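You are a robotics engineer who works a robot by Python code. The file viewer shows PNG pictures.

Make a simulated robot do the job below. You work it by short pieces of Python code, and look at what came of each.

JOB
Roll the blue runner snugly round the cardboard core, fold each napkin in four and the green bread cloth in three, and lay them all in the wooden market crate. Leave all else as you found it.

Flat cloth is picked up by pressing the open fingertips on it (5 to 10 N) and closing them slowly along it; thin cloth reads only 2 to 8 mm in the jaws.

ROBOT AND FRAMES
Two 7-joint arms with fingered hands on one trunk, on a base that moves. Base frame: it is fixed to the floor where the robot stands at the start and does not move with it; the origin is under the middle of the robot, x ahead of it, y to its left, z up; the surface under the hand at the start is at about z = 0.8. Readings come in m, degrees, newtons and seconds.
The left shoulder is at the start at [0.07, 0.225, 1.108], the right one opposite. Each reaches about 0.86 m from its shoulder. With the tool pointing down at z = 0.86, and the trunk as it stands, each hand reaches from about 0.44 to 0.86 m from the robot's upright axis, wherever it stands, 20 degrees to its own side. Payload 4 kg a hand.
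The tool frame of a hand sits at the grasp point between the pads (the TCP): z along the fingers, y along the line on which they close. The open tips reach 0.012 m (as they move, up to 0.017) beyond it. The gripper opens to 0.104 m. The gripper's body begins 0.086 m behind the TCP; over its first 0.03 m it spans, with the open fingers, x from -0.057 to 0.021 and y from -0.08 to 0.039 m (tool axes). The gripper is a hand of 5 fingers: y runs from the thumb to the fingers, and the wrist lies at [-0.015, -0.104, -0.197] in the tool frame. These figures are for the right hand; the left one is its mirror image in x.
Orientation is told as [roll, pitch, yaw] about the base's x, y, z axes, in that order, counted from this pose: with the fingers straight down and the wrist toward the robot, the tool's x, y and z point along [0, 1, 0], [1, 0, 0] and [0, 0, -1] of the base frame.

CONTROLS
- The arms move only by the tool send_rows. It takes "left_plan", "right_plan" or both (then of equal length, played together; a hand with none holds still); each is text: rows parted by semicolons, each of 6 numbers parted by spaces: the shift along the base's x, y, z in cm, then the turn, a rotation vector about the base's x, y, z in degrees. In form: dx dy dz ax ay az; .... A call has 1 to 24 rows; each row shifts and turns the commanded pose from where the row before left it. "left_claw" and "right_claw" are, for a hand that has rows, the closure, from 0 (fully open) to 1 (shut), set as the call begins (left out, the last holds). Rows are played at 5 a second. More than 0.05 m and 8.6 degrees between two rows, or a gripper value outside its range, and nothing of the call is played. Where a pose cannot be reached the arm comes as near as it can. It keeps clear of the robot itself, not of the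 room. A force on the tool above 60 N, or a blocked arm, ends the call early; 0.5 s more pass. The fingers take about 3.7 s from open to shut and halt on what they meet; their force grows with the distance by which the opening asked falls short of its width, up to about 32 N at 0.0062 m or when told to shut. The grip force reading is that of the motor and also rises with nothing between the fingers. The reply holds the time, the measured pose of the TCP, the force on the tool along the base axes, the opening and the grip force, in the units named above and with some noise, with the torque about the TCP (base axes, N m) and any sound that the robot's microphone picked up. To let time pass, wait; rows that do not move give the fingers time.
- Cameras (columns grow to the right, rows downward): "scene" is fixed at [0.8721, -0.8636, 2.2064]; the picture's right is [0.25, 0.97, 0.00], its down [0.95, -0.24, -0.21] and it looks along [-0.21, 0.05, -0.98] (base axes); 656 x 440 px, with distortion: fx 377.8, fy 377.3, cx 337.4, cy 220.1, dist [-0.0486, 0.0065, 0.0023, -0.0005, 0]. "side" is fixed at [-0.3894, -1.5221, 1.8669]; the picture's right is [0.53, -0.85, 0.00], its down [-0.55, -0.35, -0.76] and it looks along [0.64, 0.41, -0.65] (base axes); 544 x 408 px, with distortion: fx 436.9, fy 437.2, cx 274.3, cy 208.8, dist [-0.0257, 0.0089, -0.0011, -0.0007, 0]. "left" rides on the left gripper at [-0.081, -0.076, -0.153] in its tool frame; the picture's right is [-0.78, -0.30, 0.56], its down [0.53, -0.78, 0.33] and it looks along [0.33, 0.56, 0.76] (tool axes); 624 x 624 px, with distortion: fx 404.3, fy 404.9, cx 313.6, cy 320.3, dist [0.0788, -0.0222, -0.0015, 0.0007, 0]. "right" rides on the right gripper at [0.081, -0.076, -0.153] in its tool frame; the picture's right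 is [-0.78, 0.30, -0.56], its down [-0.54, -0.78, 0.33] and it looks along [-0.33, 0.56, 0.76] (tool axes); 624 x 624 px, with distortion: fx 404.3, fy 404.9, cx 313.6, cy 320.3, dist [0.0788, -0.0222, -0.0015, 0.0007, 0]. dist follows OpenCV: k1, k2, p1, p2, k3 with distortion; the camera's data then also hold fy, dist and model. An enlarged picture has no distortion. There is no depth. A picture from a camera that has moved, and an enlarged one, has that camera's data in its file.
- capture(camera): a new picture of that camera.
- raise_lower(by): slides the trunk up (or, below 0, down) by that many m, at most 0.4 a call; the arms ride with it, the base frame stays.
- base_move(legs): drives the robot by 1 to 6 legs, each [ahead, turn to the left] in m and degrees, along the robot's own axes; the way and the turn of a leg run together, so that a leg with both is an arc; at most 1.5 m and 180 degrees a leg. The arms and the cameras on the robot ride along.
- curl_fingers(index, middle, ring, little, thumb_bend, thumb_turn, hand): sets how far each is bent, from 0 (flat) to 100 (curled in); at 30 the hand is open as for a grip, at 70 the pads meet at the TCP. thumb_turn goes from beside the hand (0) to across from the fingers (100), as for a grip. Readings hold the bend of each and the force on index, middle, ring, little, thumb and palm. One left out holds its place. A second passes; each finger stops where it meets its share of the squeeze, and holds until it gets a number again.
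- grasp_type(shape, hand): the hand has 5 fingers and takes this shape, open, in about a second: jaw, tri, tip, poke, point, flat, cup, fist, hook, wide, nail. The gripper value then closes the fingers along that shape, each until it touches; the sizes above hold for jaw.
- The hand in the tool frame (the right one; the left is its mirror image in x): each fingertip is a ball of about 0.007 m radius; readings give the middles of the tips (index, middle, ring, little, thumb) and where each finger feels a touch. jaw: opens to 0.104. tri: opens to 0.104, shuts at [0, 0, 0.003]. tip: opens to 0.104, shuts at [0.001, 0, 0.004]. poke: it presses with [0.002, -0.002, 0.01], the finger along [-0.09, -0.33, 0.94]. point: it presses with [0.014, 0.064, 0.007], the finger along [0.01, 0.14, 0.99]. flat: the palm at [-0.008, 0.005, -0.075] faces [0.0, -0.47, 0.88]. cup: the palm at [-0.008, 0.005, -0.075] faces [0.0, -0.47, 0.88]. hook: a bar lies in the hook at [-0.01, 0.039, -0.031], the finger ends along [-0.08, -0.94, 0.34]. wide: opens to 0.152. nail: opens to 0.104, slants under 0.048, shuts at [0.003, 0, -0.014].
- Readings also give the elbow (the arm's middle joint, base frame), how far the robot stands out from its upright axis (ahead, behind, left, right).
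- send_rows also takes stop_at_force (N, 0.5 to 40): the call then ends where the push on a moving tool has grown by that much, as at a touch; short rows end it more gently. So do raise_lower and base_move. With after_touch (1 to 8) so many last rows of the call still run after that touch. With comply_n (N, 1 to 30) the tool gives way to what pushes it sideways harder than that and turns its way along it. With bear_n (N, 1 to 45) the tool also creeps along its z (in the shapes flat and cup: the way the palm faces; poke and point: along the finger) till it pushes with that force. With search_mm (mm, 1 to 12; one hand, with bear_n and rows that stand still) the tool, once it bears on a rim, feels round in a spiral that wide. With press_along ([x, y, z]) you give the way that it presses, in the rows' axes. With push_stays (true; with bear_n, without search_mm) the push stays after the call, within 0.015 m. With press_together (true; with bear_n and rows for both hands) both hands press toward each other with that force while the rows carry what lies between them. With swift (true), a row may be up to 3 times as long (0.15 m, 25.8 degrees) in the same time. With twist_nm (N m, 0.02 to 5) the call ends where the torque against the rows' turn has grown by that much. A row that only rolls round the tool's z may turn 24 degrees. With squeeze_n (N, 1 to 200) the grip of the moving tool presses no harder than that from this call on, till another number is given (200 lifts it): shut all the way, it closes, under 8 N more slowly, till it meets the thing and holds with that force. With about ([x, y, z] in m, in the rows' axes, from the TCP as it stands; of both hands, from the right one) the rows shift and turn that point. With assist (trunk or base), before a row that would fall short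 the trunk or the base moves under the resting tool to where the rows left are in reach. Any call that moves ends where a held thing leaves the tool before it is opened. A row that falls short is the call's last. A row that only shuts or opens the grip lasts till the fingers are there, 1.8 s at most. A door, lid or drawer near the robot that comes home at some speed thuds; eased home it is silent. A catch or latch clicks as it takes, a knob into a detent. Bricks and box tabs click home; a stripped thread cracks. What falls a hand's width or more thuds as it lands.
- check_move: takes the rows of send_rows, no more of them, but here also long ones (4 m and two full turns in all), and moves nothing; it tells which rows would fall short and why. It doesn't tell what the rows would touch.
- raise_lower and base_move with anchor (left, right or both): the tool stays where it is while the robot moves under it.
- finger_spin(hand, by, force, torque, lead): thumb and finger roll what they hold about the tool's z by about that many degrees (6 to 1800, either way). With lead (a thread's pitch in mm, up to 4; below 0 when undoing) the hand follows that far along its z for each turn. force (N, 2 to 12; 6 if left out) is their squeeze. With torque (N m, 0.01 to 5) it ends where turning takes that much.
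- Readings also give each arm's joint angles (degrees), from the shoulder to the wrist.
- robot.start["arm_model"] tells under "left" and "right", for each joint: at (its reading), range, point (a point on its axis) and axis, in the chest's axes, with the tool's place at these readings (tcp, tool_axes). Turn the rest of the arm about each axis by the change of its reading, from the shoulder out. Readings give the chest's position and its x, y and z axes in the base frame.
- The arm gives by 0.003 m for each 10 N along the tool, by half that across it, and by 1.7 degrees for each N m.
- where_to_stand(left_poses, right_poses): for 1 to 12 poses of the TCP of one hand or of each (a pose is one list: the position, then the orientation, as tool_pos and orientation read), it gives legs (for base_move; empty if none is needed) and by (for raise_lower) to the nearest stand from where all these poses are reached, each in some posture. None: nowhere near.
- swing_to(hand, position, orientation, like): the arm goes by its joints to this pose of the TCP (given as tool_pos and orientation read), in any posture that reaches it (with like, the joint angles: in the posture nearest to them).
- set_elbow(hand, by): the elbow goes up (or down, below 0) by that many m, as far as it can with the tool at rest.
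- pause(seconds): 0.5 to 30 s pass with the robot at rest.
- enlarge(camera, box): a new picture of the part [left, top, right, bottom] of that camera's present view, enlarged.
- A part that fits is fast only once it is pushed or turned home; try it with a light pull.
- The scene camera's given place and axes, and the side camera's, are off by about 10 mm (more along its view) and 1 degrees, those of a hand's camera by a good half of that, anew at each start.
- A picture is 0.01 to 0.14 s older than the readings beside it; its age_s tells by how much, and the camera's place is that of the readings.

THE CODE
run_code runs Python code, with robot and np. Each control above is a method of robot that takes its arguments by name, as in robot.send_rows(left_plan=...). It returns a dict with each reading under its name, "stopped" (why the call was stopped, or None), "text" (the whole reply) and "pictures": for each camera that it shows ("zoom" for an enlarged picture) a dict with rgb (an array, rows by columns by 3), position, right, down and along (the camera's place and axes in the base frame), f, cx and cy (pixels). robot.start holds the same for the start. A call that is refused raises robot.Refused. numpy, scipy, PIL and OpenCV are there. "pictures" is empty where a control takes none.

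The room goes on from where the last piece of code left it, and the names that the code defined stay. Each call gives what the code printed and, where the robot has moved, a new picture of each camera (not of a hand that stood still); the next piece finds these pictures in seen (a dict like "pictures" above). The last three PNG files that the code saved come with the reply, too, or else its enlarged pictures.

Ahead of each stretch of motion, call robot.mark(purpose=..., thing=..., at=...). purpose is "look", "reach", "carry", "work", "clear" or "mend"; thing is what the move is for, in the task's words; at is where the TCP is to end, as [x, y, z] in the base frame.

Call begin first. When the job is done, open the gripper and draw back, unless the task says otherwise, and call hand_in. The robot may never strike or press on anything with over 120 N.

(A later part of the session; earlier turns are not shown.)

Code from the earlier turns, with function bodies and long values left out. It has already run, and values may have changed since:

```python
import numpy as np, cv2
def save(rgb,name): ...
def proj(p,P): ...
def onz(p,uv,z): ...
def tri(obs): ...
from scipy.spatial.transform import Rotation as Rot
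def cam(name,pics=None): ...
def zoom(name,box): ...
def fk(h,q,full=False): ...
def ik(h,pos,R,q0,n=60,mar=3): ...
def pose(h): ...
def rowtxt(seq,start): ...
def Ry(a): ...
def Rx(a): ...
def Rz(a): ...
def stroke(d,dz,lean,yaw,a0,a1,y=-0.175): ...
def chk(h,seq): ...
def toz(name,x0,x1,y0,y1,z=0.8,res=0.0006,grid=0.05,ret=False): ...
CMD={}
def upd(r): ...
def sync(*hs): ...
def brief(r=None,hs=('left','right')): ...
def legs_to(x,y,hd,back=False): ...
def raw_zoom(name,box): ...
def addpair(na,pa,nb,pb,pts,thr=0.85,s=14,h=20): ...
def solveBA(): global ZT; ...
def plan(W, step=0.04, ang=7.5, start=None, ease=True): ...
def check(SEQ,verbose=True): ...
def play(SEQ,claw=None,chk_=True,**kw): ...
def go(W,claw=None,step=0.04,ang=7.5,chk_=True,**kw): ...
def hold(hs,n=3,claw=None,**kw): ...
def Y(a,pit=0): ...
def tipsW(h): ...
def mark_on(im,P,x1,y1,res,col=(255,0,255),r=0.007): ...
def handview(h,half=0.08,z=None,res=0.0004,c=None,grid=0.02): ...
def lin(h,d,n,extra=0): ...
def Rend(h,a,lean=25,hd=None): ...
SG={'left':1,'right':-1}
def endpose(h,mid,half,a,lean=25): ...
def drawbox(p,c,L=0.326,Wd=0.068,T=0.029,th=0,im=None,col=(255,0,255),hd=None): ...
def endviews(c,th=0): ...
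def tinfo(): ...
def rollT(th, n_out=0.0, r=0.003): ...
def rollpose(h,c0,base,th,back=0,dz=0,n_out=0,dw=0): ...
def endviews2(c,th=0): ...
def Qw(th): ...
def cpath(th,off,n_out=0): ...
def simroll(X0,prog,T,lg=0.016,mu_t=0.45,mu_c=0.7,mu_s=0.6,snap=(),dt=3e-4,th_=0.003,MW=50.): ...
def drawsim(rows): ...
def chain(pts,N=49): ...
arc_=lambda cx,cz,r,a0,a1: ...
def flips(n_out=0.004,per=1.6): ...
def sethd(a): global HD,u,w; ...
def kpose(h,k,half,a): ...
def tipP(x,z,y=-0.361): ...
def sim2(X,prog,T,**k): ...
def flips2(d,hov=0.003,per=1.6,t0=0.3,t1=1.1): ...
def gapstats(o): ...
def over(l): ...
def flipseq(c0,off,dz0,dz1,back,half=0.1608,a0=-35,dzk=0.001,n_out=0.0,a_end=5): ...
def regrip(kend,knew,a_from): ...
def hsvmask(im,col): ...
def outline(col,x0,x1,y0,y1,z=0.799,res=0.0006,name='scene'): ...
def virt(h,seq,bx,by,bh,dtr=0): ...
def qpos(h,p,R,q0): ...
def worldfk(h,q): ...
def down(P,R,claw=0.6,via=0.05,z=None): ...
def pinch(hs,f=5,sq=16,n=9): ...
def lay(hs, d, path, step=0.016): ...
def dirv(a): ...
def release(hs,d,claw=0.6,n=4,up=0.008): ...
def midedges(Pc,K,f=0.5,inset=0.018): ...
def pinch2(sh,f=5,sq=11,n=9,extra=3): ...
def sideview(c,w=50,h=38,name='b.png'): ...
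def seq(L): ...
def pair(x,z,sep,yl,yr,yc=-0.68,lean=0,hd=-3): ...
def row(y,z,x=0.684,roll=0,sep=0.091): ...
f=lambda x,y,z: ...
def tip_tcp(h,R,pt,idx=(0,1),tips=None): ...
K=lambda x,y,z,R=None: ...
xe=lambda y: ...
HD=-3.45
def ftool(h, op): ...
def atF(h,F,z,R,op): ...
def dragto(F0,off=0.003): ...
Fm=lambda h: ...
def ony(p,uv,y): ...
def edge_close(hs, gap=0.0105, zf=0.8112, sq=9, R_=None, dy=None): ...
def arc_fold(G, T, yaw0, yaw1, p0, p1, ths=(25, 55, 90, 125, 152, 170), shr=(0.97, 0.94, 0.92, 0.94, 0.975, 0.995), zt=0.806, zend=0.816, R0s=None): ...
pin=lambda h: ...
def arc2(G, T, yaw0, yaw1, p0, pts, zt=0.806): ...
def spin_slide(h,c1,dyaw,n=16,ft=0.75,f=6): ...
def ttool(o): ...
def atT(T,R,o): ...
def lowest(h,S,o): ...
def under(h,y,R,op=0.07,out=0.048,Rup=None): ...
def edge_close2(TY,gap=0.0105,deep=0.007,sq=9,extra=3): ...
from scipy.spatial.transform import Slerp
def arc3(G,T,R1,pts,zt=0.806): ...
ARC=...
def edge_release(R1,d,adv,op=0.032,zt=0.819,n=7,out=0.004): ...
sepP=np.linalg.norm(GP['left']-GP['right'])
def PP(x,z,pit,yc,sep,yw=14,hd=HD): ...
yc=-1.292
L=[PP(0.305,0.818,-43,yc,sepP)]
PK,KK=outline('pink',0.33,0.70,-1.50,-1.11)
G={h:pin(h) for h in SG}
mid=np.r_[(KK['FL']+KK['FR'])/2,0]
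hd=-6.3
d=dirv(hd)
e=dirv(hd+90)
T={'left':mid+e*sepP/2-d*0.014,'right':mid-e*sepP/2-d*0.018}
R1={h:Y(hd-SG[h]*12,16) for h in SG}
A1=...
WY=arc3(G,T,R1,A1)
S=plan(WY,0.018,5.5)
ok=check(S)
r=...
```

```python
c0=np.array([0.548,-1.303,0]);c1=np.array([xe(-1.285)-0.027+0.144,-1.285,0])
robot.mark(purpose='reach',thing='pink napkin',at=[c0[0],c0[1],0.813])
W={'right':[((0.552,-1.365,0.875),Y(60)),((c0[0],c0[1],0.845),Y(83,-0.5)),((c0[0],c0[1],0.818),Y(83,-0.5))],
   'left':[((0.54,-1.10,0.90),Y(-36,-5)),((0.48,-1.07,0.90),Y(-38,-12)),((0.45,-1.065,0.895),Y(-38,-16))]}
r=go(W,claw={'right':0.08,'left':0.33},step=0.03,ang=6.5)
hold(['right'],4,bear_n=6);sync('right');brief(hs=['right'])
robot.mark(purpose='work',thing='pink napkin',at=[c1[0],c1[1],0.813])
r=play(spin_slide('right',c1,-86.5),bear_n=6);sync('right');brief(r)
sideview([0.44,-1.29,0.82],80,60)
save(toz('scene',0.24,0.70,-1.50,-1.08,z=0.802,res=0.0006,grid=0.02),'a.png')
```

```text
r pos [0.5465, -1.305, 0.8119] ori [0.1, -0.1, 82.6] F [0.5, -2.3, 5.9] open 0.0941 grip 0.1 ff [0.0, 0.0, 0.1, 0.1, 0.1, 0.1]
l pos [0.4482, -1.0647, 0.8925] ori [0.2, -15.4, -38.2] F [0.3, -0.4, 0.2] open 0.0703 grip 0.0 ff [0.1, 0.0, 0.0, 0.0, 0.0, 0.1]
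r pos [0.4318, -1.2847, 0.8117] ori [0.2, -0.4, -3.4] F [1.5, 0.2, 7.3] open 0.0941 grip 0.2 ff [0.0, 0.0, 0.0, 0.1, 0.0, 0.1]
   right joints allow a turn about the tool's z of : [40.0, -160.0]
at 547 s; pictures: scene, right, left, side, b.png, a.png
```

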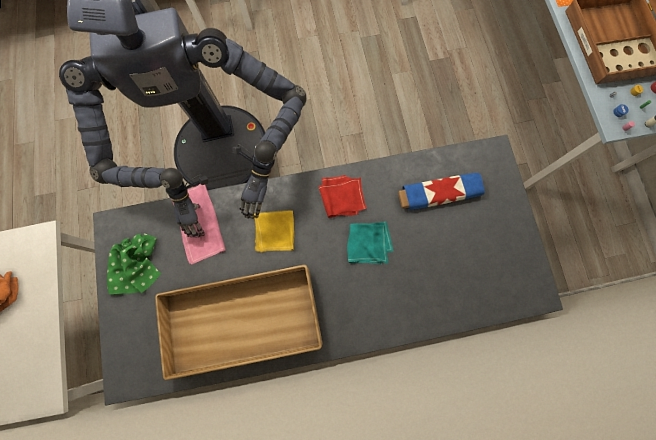

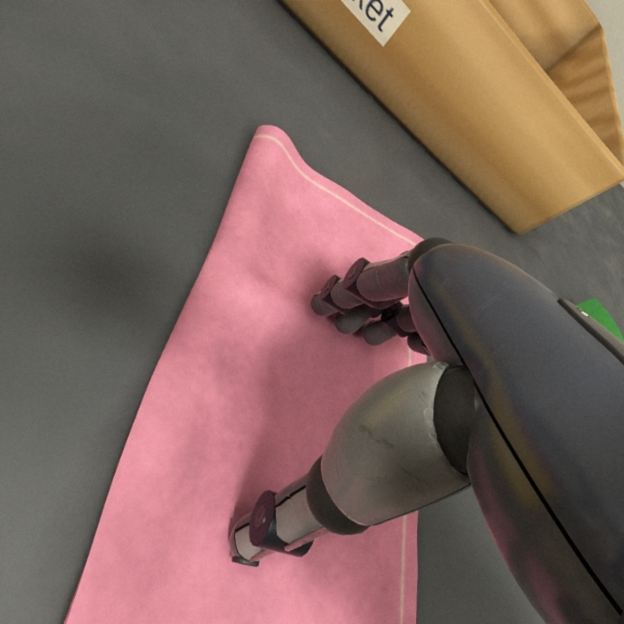

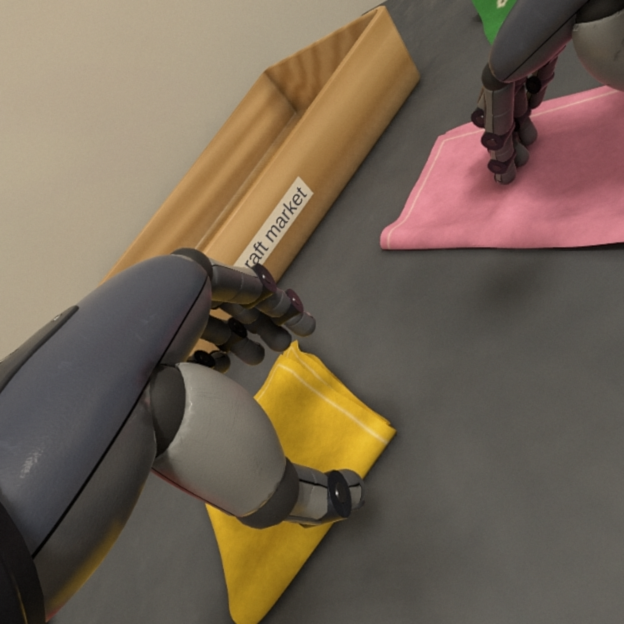

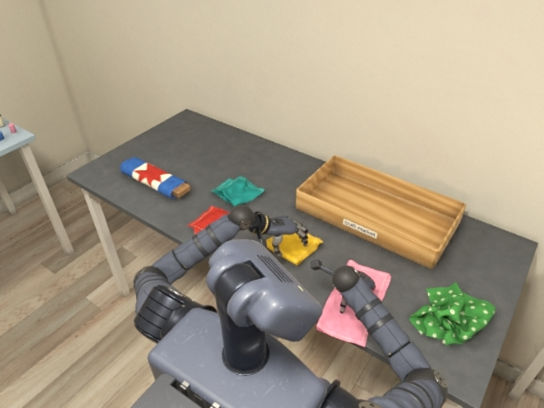

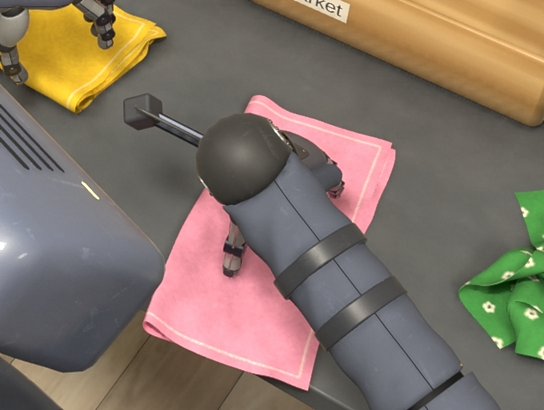

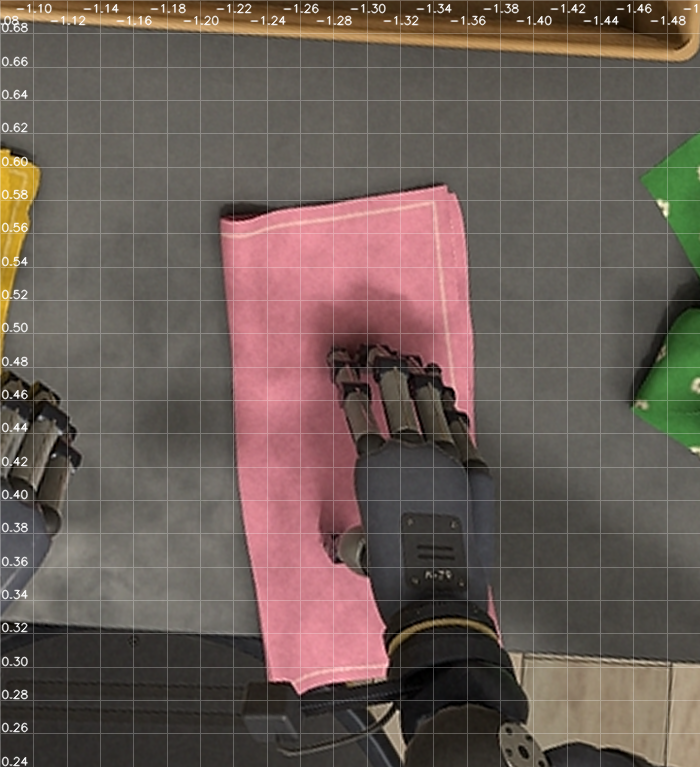

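```python
ps=cam('side');uvc=proj(ps,[[0.44,-1.29,0.82]])[0];qs=zoom('side',[uvc[0]-80,uvc[1]-60,uvc[0]+80,uvc[1]+60])
for n,uv,z in (('NL',(144,326),0.80),('NR',(307,389),0.80),('FL',(256,96),0.808),('FR',(395,148),0.801),('edgeR',(310,380),0.799)):
    P=onz(qs,uv,z);print(n,np.round(P,4),round(xe(P[1])-P[0],4))
sideview([0.31,-1.31,0.80],36,27)
save(cam('left')['rgb'],'c.png')
```

```text
Traceback (most recent call last):
  File "code165", line 4, in <module>
    P=onz(qs,uv,z);print(n,np.round(P,4),round(xe(P[1])-P[0],4))
                                                  ~^^^
IndexError: index 1 is out of bounds for axis 0 with size 1
at 547 s; pictures: 1298_zoom.png
```

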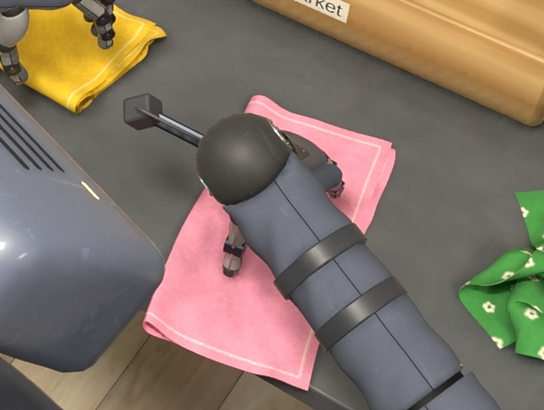

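```python
for n,uv,z in (('NL',(144,326),0.80),('NR',(307,389),0.80),('FL',(256,96),0.808),('FR',(395,148),0.801),('edgeR',(310,380),0.799)):
    P=np.ravel(onz(qs,uv,z));print(n,np.round(P,4),round(xe(P[1])-P[0],4))
sideview([0.31,-1.31,0.80],36,27)
```

```text
NL [ 0.2805 -1.2464  0.8   ] 0.0362
NR [ 0.2976 -1.3871  0.8   ] 0.0106
FL [ 0.5645 -1.2196  0.808 ] -0.2462
FR [ 0.5793 -1.3569  0.801 ] -0.2692
edgeR [ 0.3073 -1.3858  0.799 ] 0.0011
at 547 s; pictures: b.png
```

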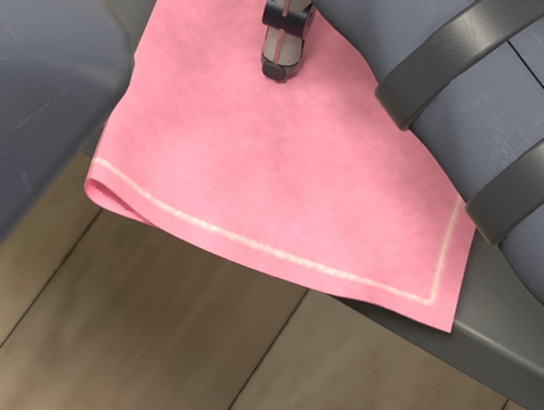

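```python
r=play(spin_slide('right',CMD['right'][0]+[-0.008,0,0],-10.5,n=4),bear_n=6);sync('right');brief(r)
sideview([0.31,-1.30,0.80],36,27)
save(toz('scene',0.24,0.70,-1.50,-1.08,z=0.802,res=0.0006,grid=0.02),'a.png')
```

```text
l pos [0.4483, -1.0647, 0.8924] ori [0.2, -15.4, -38.2] F [0.3, -0.5, 0.0] open 0.0703 grip 0.1 ff [0.0, 0.0, 0.0, 0.0, 0.1, 0.0]
r pos [0.4238, -1.2851, 0.8121] ori [0.4, -0.5, -13.7] F [2.0, 0.6, 5.8] open 0.0954 grip 0.0 ff [0.1, 0.0, 0.0, 0.0, 0.1, 0.1]
   right joints allow a turn about the tool's z of : [30.0, -180.0]
at 548 s; pictures: scene, right, side, b.png, a.png
```

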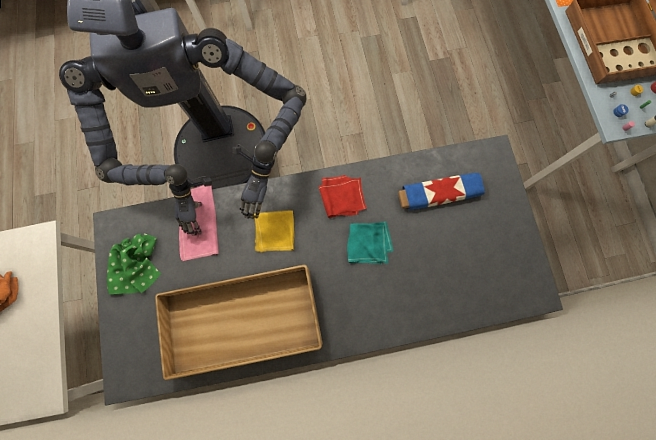

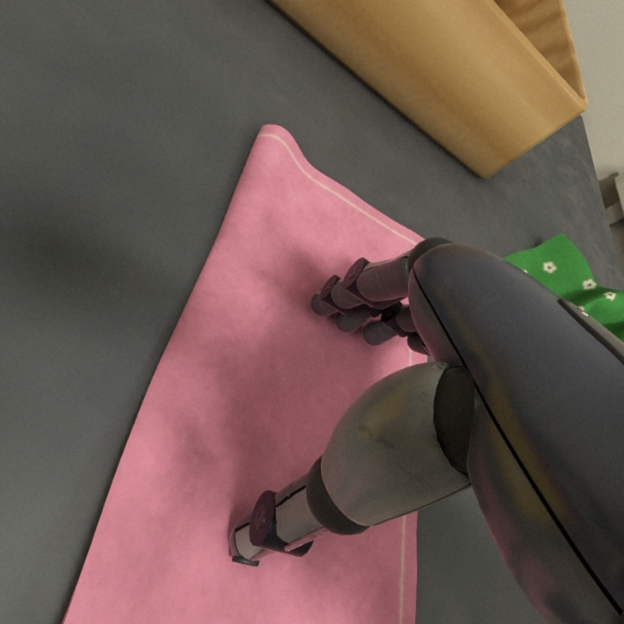

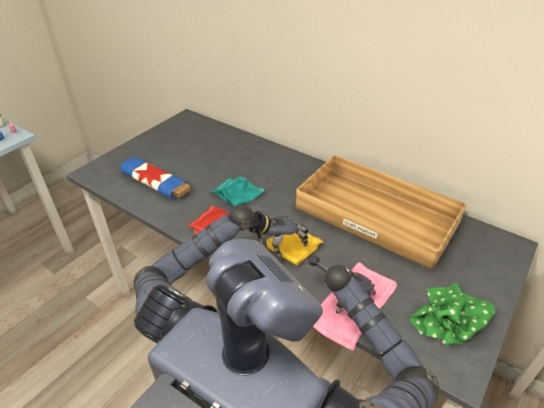

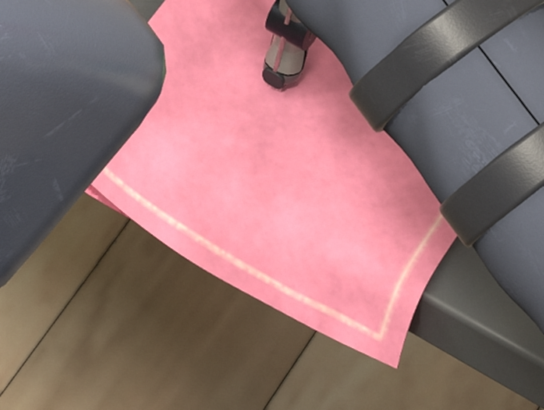

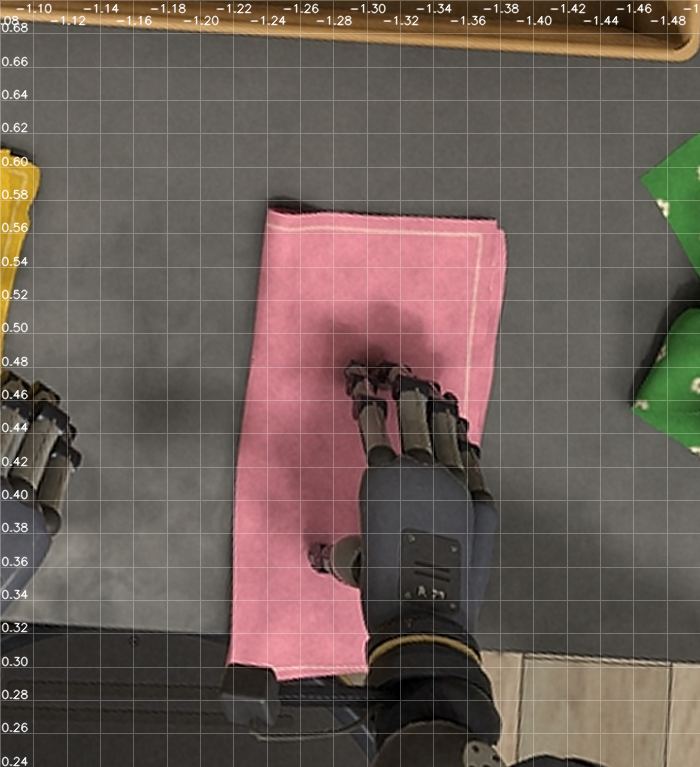

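```python
TY={'left':-1.240,'right':-1.341}
RG={h:Y(HD-SG[h]*25,-43) for h in SG}
sync();p,R=CMD['right']
W={'right':[(p+[0,0,0.025],R),((0.365,-1.345,0.865),Y(6,-16))]+under('right',TY['right'],RG['right'],Rup=Y(HD+24,-30)),
   'left':[((0.435,-1.085,0.89),Y(-37,-18)),((0.37,-1.165,0.872),Y(-33,-20))]+under('left',TY['left'],RG['left'],Rup=Y(HD-27,-30))}
S=plan(W,0.022,6);ok=check(S)
if ok:
    robot.mark(purpose='reach',thing='pink napkin',at=W['right'][-1][0].tolist())
    r=play(S,claw=0.32);brief(r)
    for h in SG: print(tipsW(h).round(3)[[0,1,4]].tolist())
    sideview([0.33,-1.30,0.80],45,34)
```

```text
l pos [0.321, -1.2477, 0.7964] ori [-0.3, -43.1, -28.2] F [0.6, -1.6, 0.9] open 0.0709 grip 0.1 ff [0.0, 0.0, 0.0, 0.0, 0.0, 0.0]
r pos [0.3148, -1.3379, 0.7928] ori [0.3, -42.2, 20.7] F [-1.3, -1.2, 1.0] open 0.0709 grip 0.0 ff [0.0, 0.0, 0.0, 0.0, 0.1, 0.0]
   left joints allow a turn about the tool's z of : [110.0, -30.0]
   right joints allow a turn about the tool's z of : [110.0, -110.0]
[[0.348, -1.269, 0.822], [0.356, -1.254, 0.822], [0.295, -1.234, 0.765]]
[[0.345, -1.32, 0.819], [0.35, -1.336, 0.819], [0.286, -1.348, 0.762]]
at 552 s; pictures: scene, right, left, side, b.png
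```

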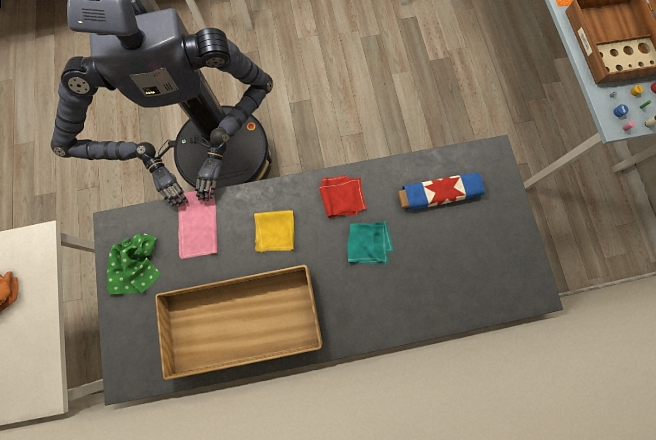

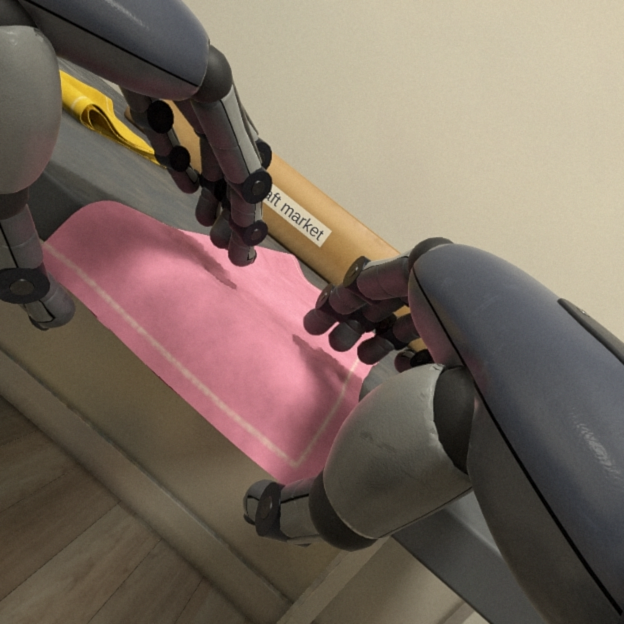

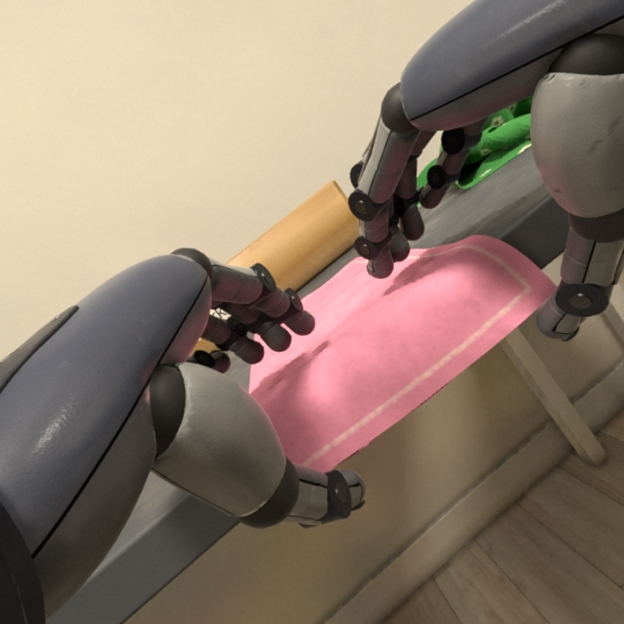

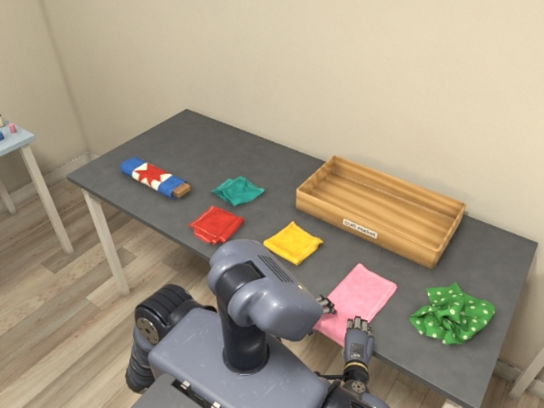

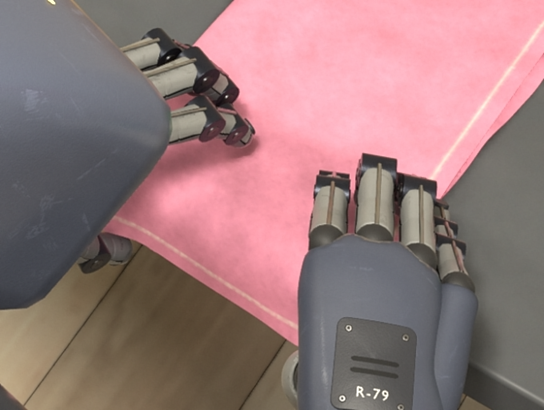

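```python
pl=cam('left');pr=cam('right')
print(tri([(pr,[296,466]),(pl,[531,291])]),xe(-1.35))
print(ony(pr,[45,250],-1.222), ony(pl,[556,292],-1.362), ony(pl,[330,470],-1.245), ony(pr,[275,482],-1.345))
save(np.hstack([zoom('left',[250,380,450,580])['rgb'],zoom('right',[170,380,370,580])['rgb']]),'a.png')
save(np.hstack([zoom('left',[450,200,620,370])['rgb'],zoom('right',[0,190,170,360])['rgb']]),'b.png')
save(toz('scene',0.24,0.70,-1.50,-1.08,z=0.802,res=0.0006,grid=0.02),'c.png')
```

```text
(array([ 0.28776023, -1.34897118,  0.77890735]), [0.0005371376089694069, 0.0005371376089694104]) 0.310502
[ 0.29299714 -1.222       0.78243354] [ 0.29271182 -1.362       0.76768598] [ 0.16243689 -1.245       0.84284808] [ 0.27774869 -1.345       0.77516471]
at 552 s; pictures: a.png, b.png, c.png
```

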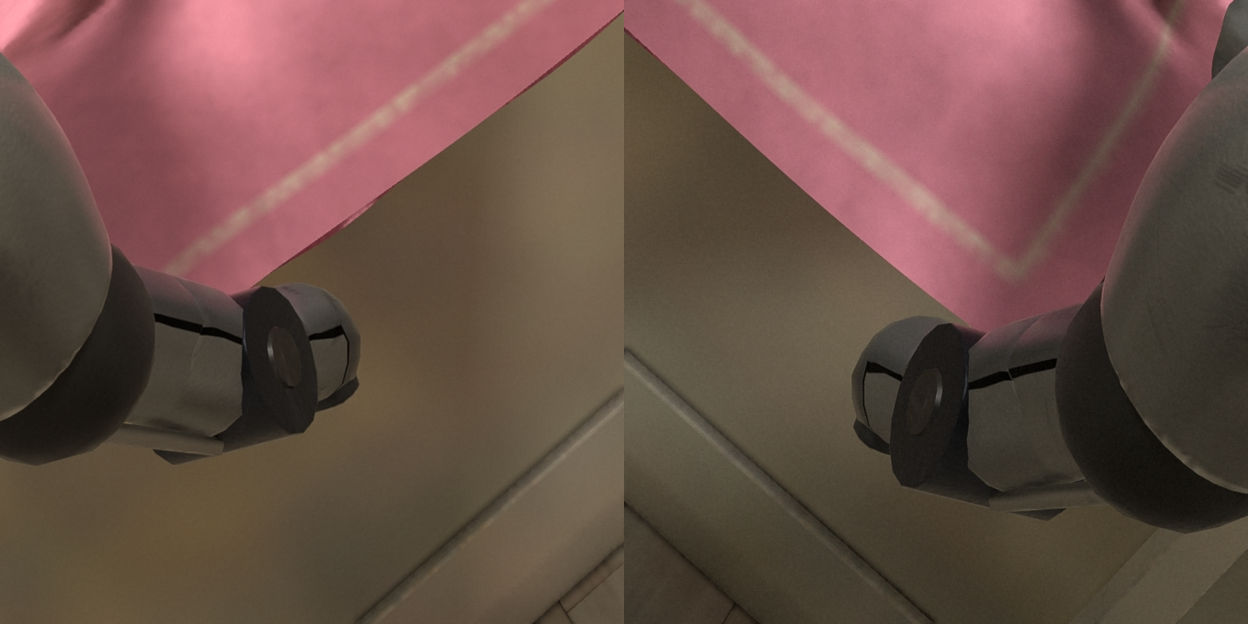

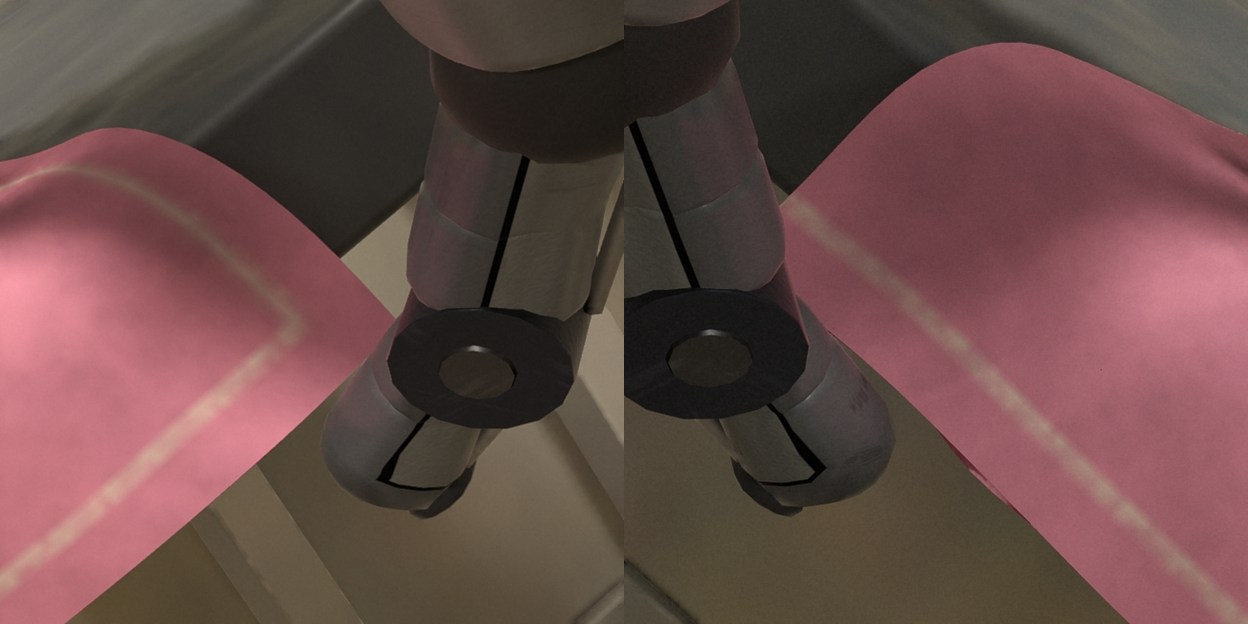

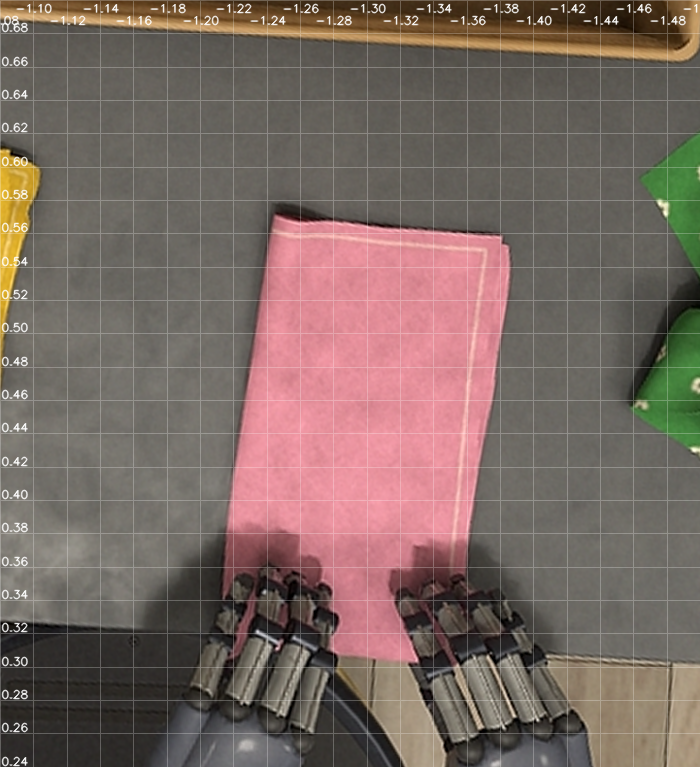

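```python
robot.mark(purpose='reach',thing='pink napkin',at=[xe(-1.338),-1.338,0.815])
play({'left':lin('left',(0.010,0,-0.003),2),'right':lin('right',(0.013,0.003,0),2)},chk_=False)
r=edge_close2({'left':-1.236,'right':-1.338},deep={'left':0.0,'right':0.001})
save(np.hstack([zoom('left',[230,300,430,500])['rgb'],zoom('right',[200,300,400,500])['rgb']]),'a.png')
save(toz('scene',0.26,0.66,-1.44,-1.14,z=0.802,res=0.0005,grid=0.02),'b.png')
print({h:pin(h).round(4) for h in SG})
```

```text
left open 0.0 grip 8.7 F [1.0, -3.6, 2.6] tips [[-0.0052, 0.003, 0.0037], [0.0115, 0.0014, 0.0051], [-0.0001, -0.0103, 0.0039]] [0.0, 0.0, 0.0, 0.0, 0.0, 0.0]
right open 0.0 grip 9.4 F [-0.2, 2.5, 4.0] tips [[0.0075, 0.0027, 0.0045], [-0.012, 0.0043, 0.0052], [0.0001, -0.0123, 0.0042]] [0.0, 0.1, 0.0, 0.0, 0.0, 0.0]
{'left': array([ 0.3116, -1.2389,  0.8093]), 'right': array([ 0.3044, -1.3366,  0.8062])}
at 557 s; pictures: scene, right, left, side, a.png, b.png
```

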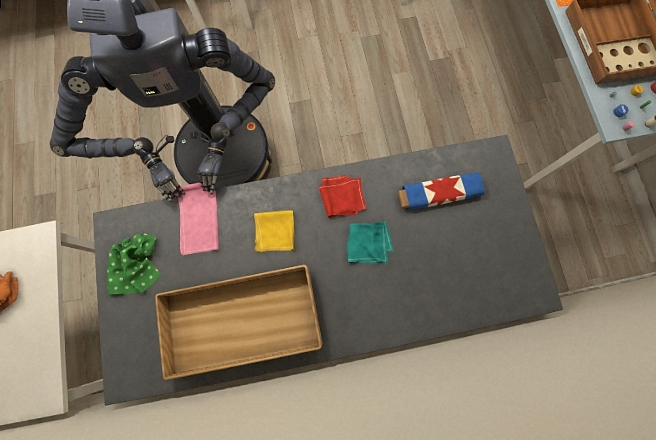

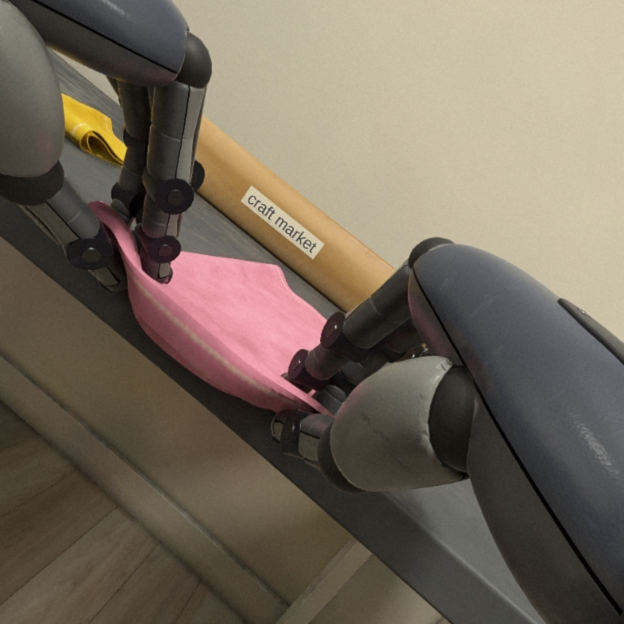

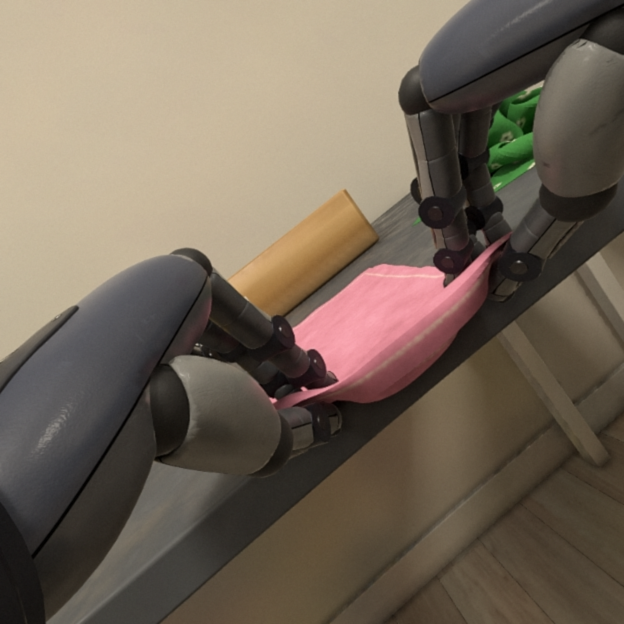

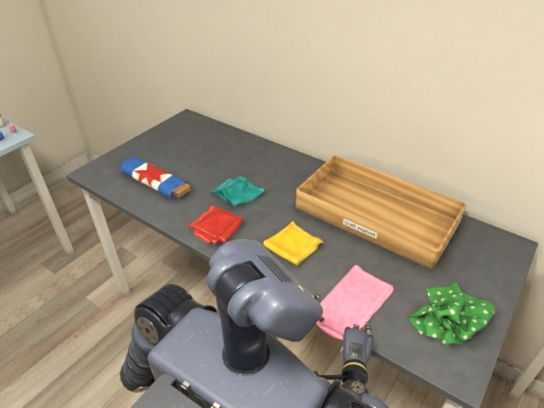

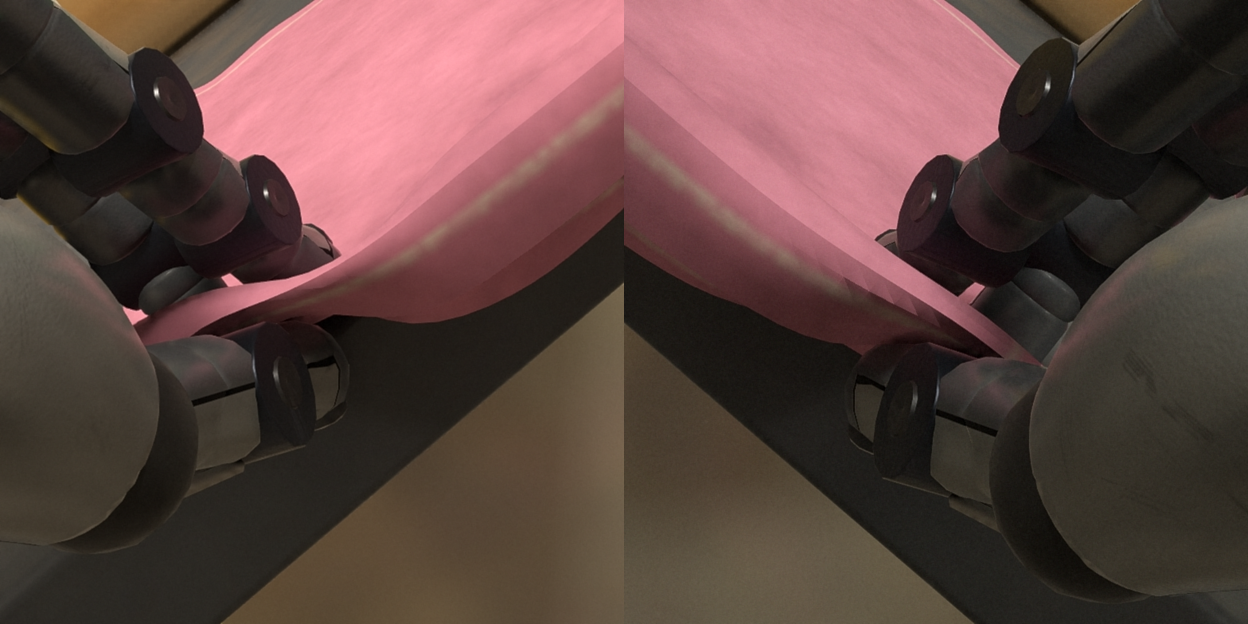

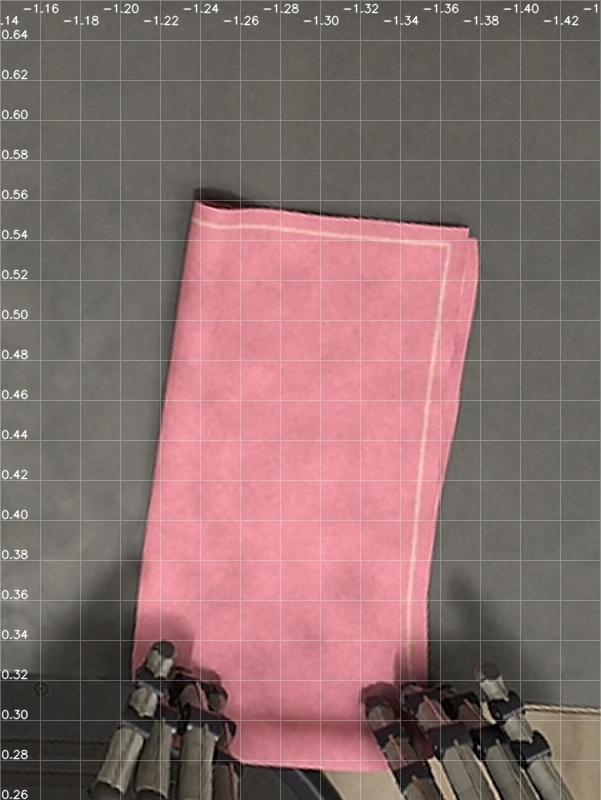

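```python
sync();G={h:pin(h) for h in SG}
hd=-6.5;d=dirv(hd);e=dirv(hd+90)
FL=np.array([0.558,-1.238,0]);FR=np.array([0.546,-1.378,0])
T={'left':FL-d*0.034-e*0.029,'right':FR-d*0.033+e*0.016};print(T,np.linalg.norm(T['left']-T['right']),np.linalg.norm((G['left']-G['right'])[:2]))
R1={h:Ry(12)@Rx(-SG[h]*7)@Y(hd+1-SG[h]*42) for h in SG}
WY=arc3(G,T,R1,ARC);S=plan(WY,0.017,5.5);ok=check(S);print(ok)
if ok:
    robot.mark(purpose='work',thing='pink napkin',at=WY['left'][-1][0].tolist())
    r=play(S);brief(r)
    sideview([0.49,-1.30,0.83],45,34)
    save(toz('scene',0.34,0.64,-1.44,-1.16,z=0.803,res=0.0005,grid=0.02),'a.png')
```

```text
{'left': array([ 0.52093566, -1.26296467,  0.        ]), 'right': array([ 0.51502338, -1.35836714,  0.        ])} 0.09558549221992034 0.09798948351318228
True
l pos [0.523, -1.2641, 0.8283] ori [-13.8, 3.2, -47.0] F [0.9, -1.1, 0.3] open 0.0 grip 8.7 ff [0.1, 0.0, 0.0, 0.1, 0.0, 0.1]
r pos [0.5182, -1.3577, 0.8274] ori [12.6, 5.6, 36.5] F [0.9, 1.8, 0.1] open 0.0 grip 9.3 ff [0.0, 0.0, 0.0, 0.0, 0.0, 0.0]
   left joints allow a turn about the tool's z of : [30.0, -110.0]
   right joints allow a turn about the tool's z of : [110.0, -40.0]
at 561 s; pictures: scene, right, left, side, b.png, a.png
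```

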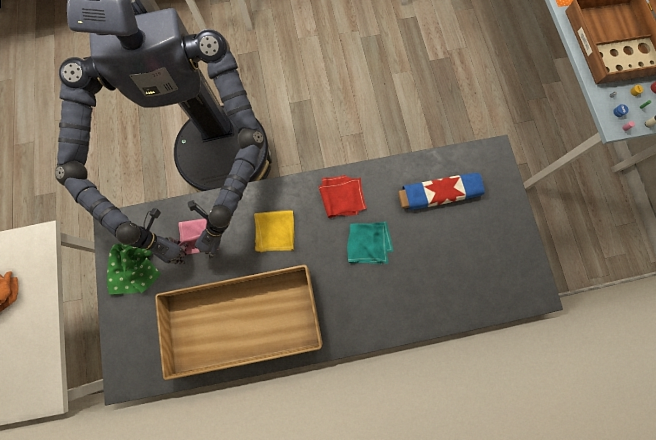

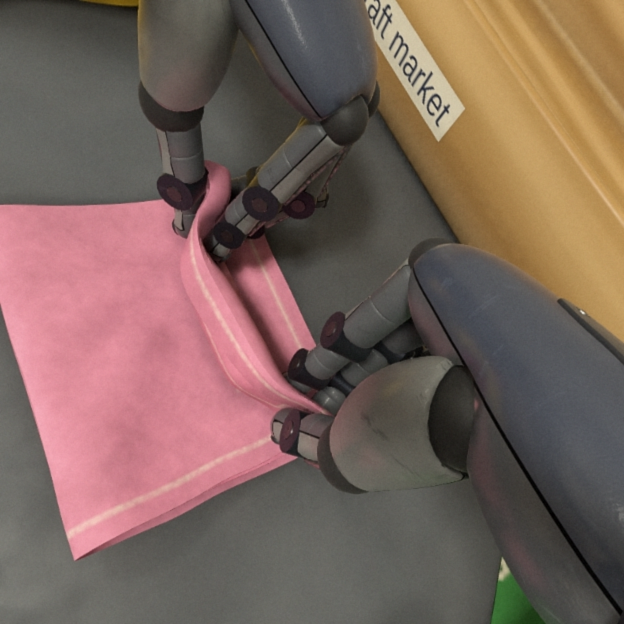

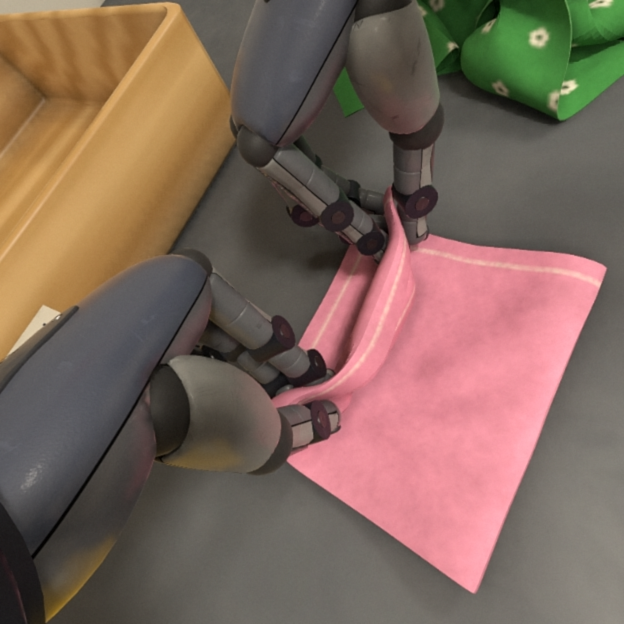

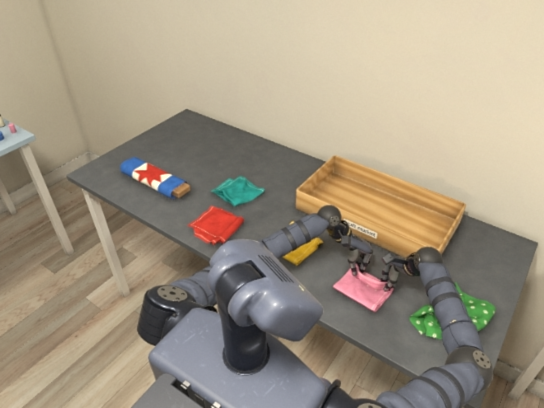

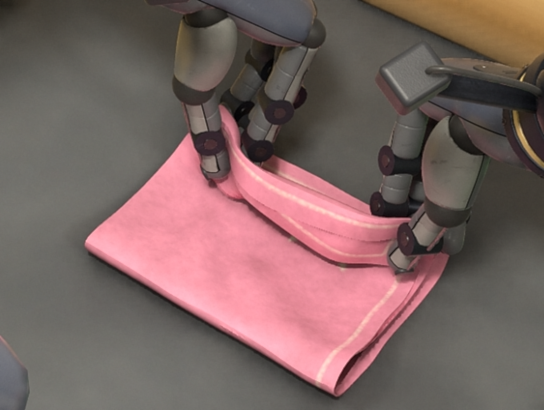

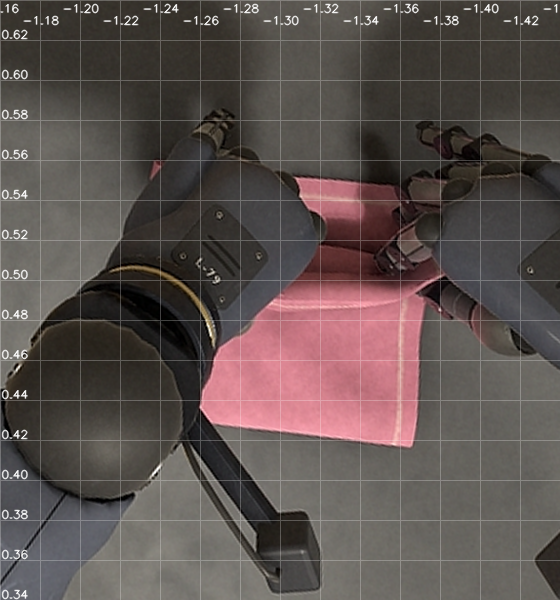

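```python
sideview([0.505,-1.315,0.83],24,18)
save(zoom('left',[290,170,470,430])['rgb'],'a.png')
save(zoom('right',[150,170,350,470])['rgb'],'c.png')
```

```text
at 561 s; pictures: b.png, a.png, c.png
```

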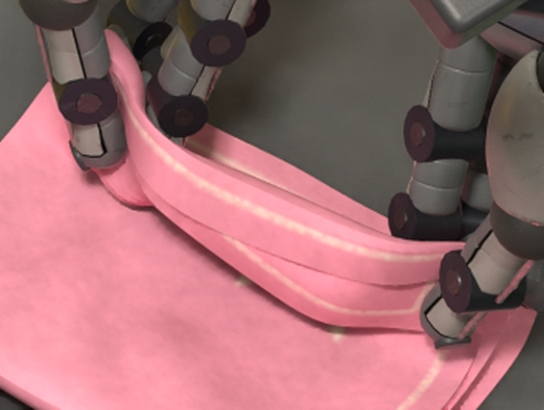

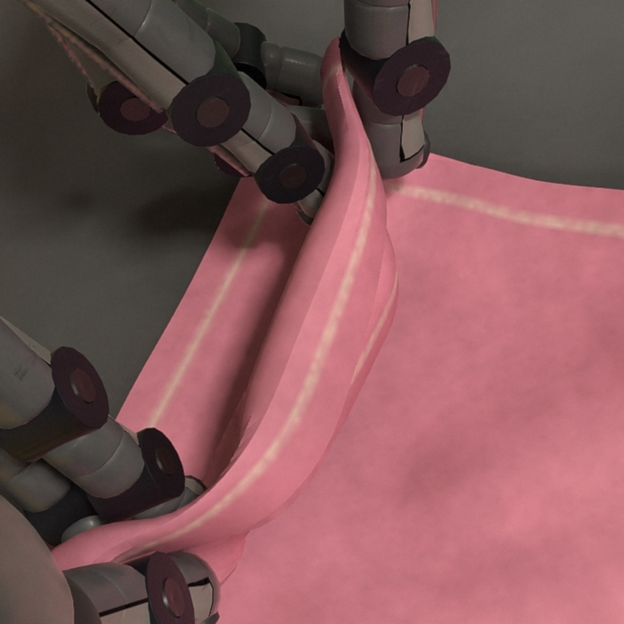

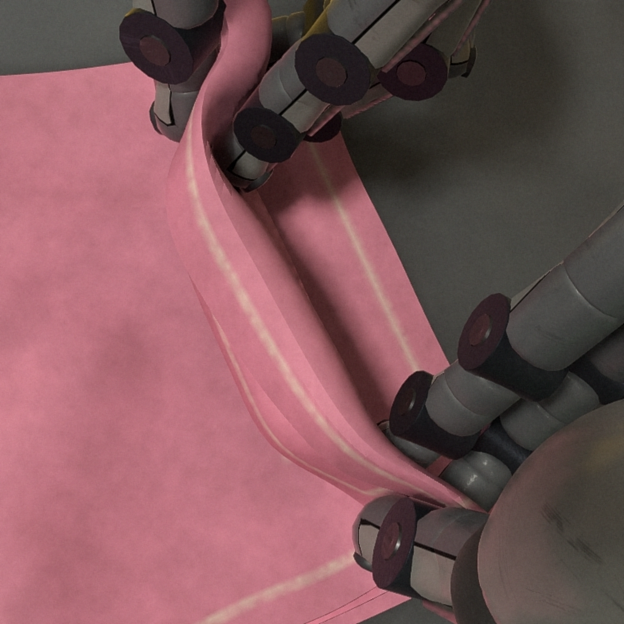

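```python
robot.mark(purpose='clear',thing='pink napkin',at=[0.51,-1.36,0.828])
S={}
for h in SG:
    p,R=CMD[h];F0=p+R@ftool(h,0);S[h]=[];R2=Ry(4)@Rx(-SG[h]*7)@Y(hd+1-SG[h]*41);sl=Slerp([0,1],Rot.from_matrix([R,R2]))
    for i in range(6):
        f=(i+1)/6;o=min(0.03,0.0056*(i+1));Ri=sl(f).as_matrix()
        S[h].append((F0+d*0.006*f+[0,0,0.001*f]-Ri@ftool(h,o),Ri))
r=play(S,claw=1-0.03/0.103,chk_=False);brief(r)
for h in SG: print(tipsW(h).round(3)[[0,1,2,4]].tolist())
sideview([0.505,-1.315,0.83],30,22)
save(np.hstack([zoom('left',[240,170,520,450])['rgb'],zoom('right',[100,170,380,450])['rgb']]),'a.png')
```

```text
l pos [0.5154, -1.2511, 0.8263] ori [-7.9, -2.1, -46.3] F [-0.2, -0.3, 0.1] open 0.0304 grip 0.1 ff [0.0, 0.1, 0.1, 0.1, 0.0, 0.0]
r pos [0.5086, -1.3689, 0.827] ori [8.0, -0.4, 35.4] F [0.8, -0.2, 0.0] open 0.0323 grip 0.2 ff [0.0, 0.0, 0.0, 0.0, 0.0, 0.0]
   left joints allow a turn about the tool's z of : [60.0, -130.0]
   right joints allow a turn about the tool's z of : [130.0, -60.0]
[[0.526, -1.272, 0.824], [0.539, -1.26, 0.822], [0.55, -1.249, 0.822], [0.5, -1.235, 0.822]]
[[0.522, -1.351, 0.824], [0.533, -1.364, 0.821], [0.544, -1.379, 0.823], [0.49, -1.382, 0.824]]
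at 563 s; pictures: scene, right, left, side, b.png, a.png
```

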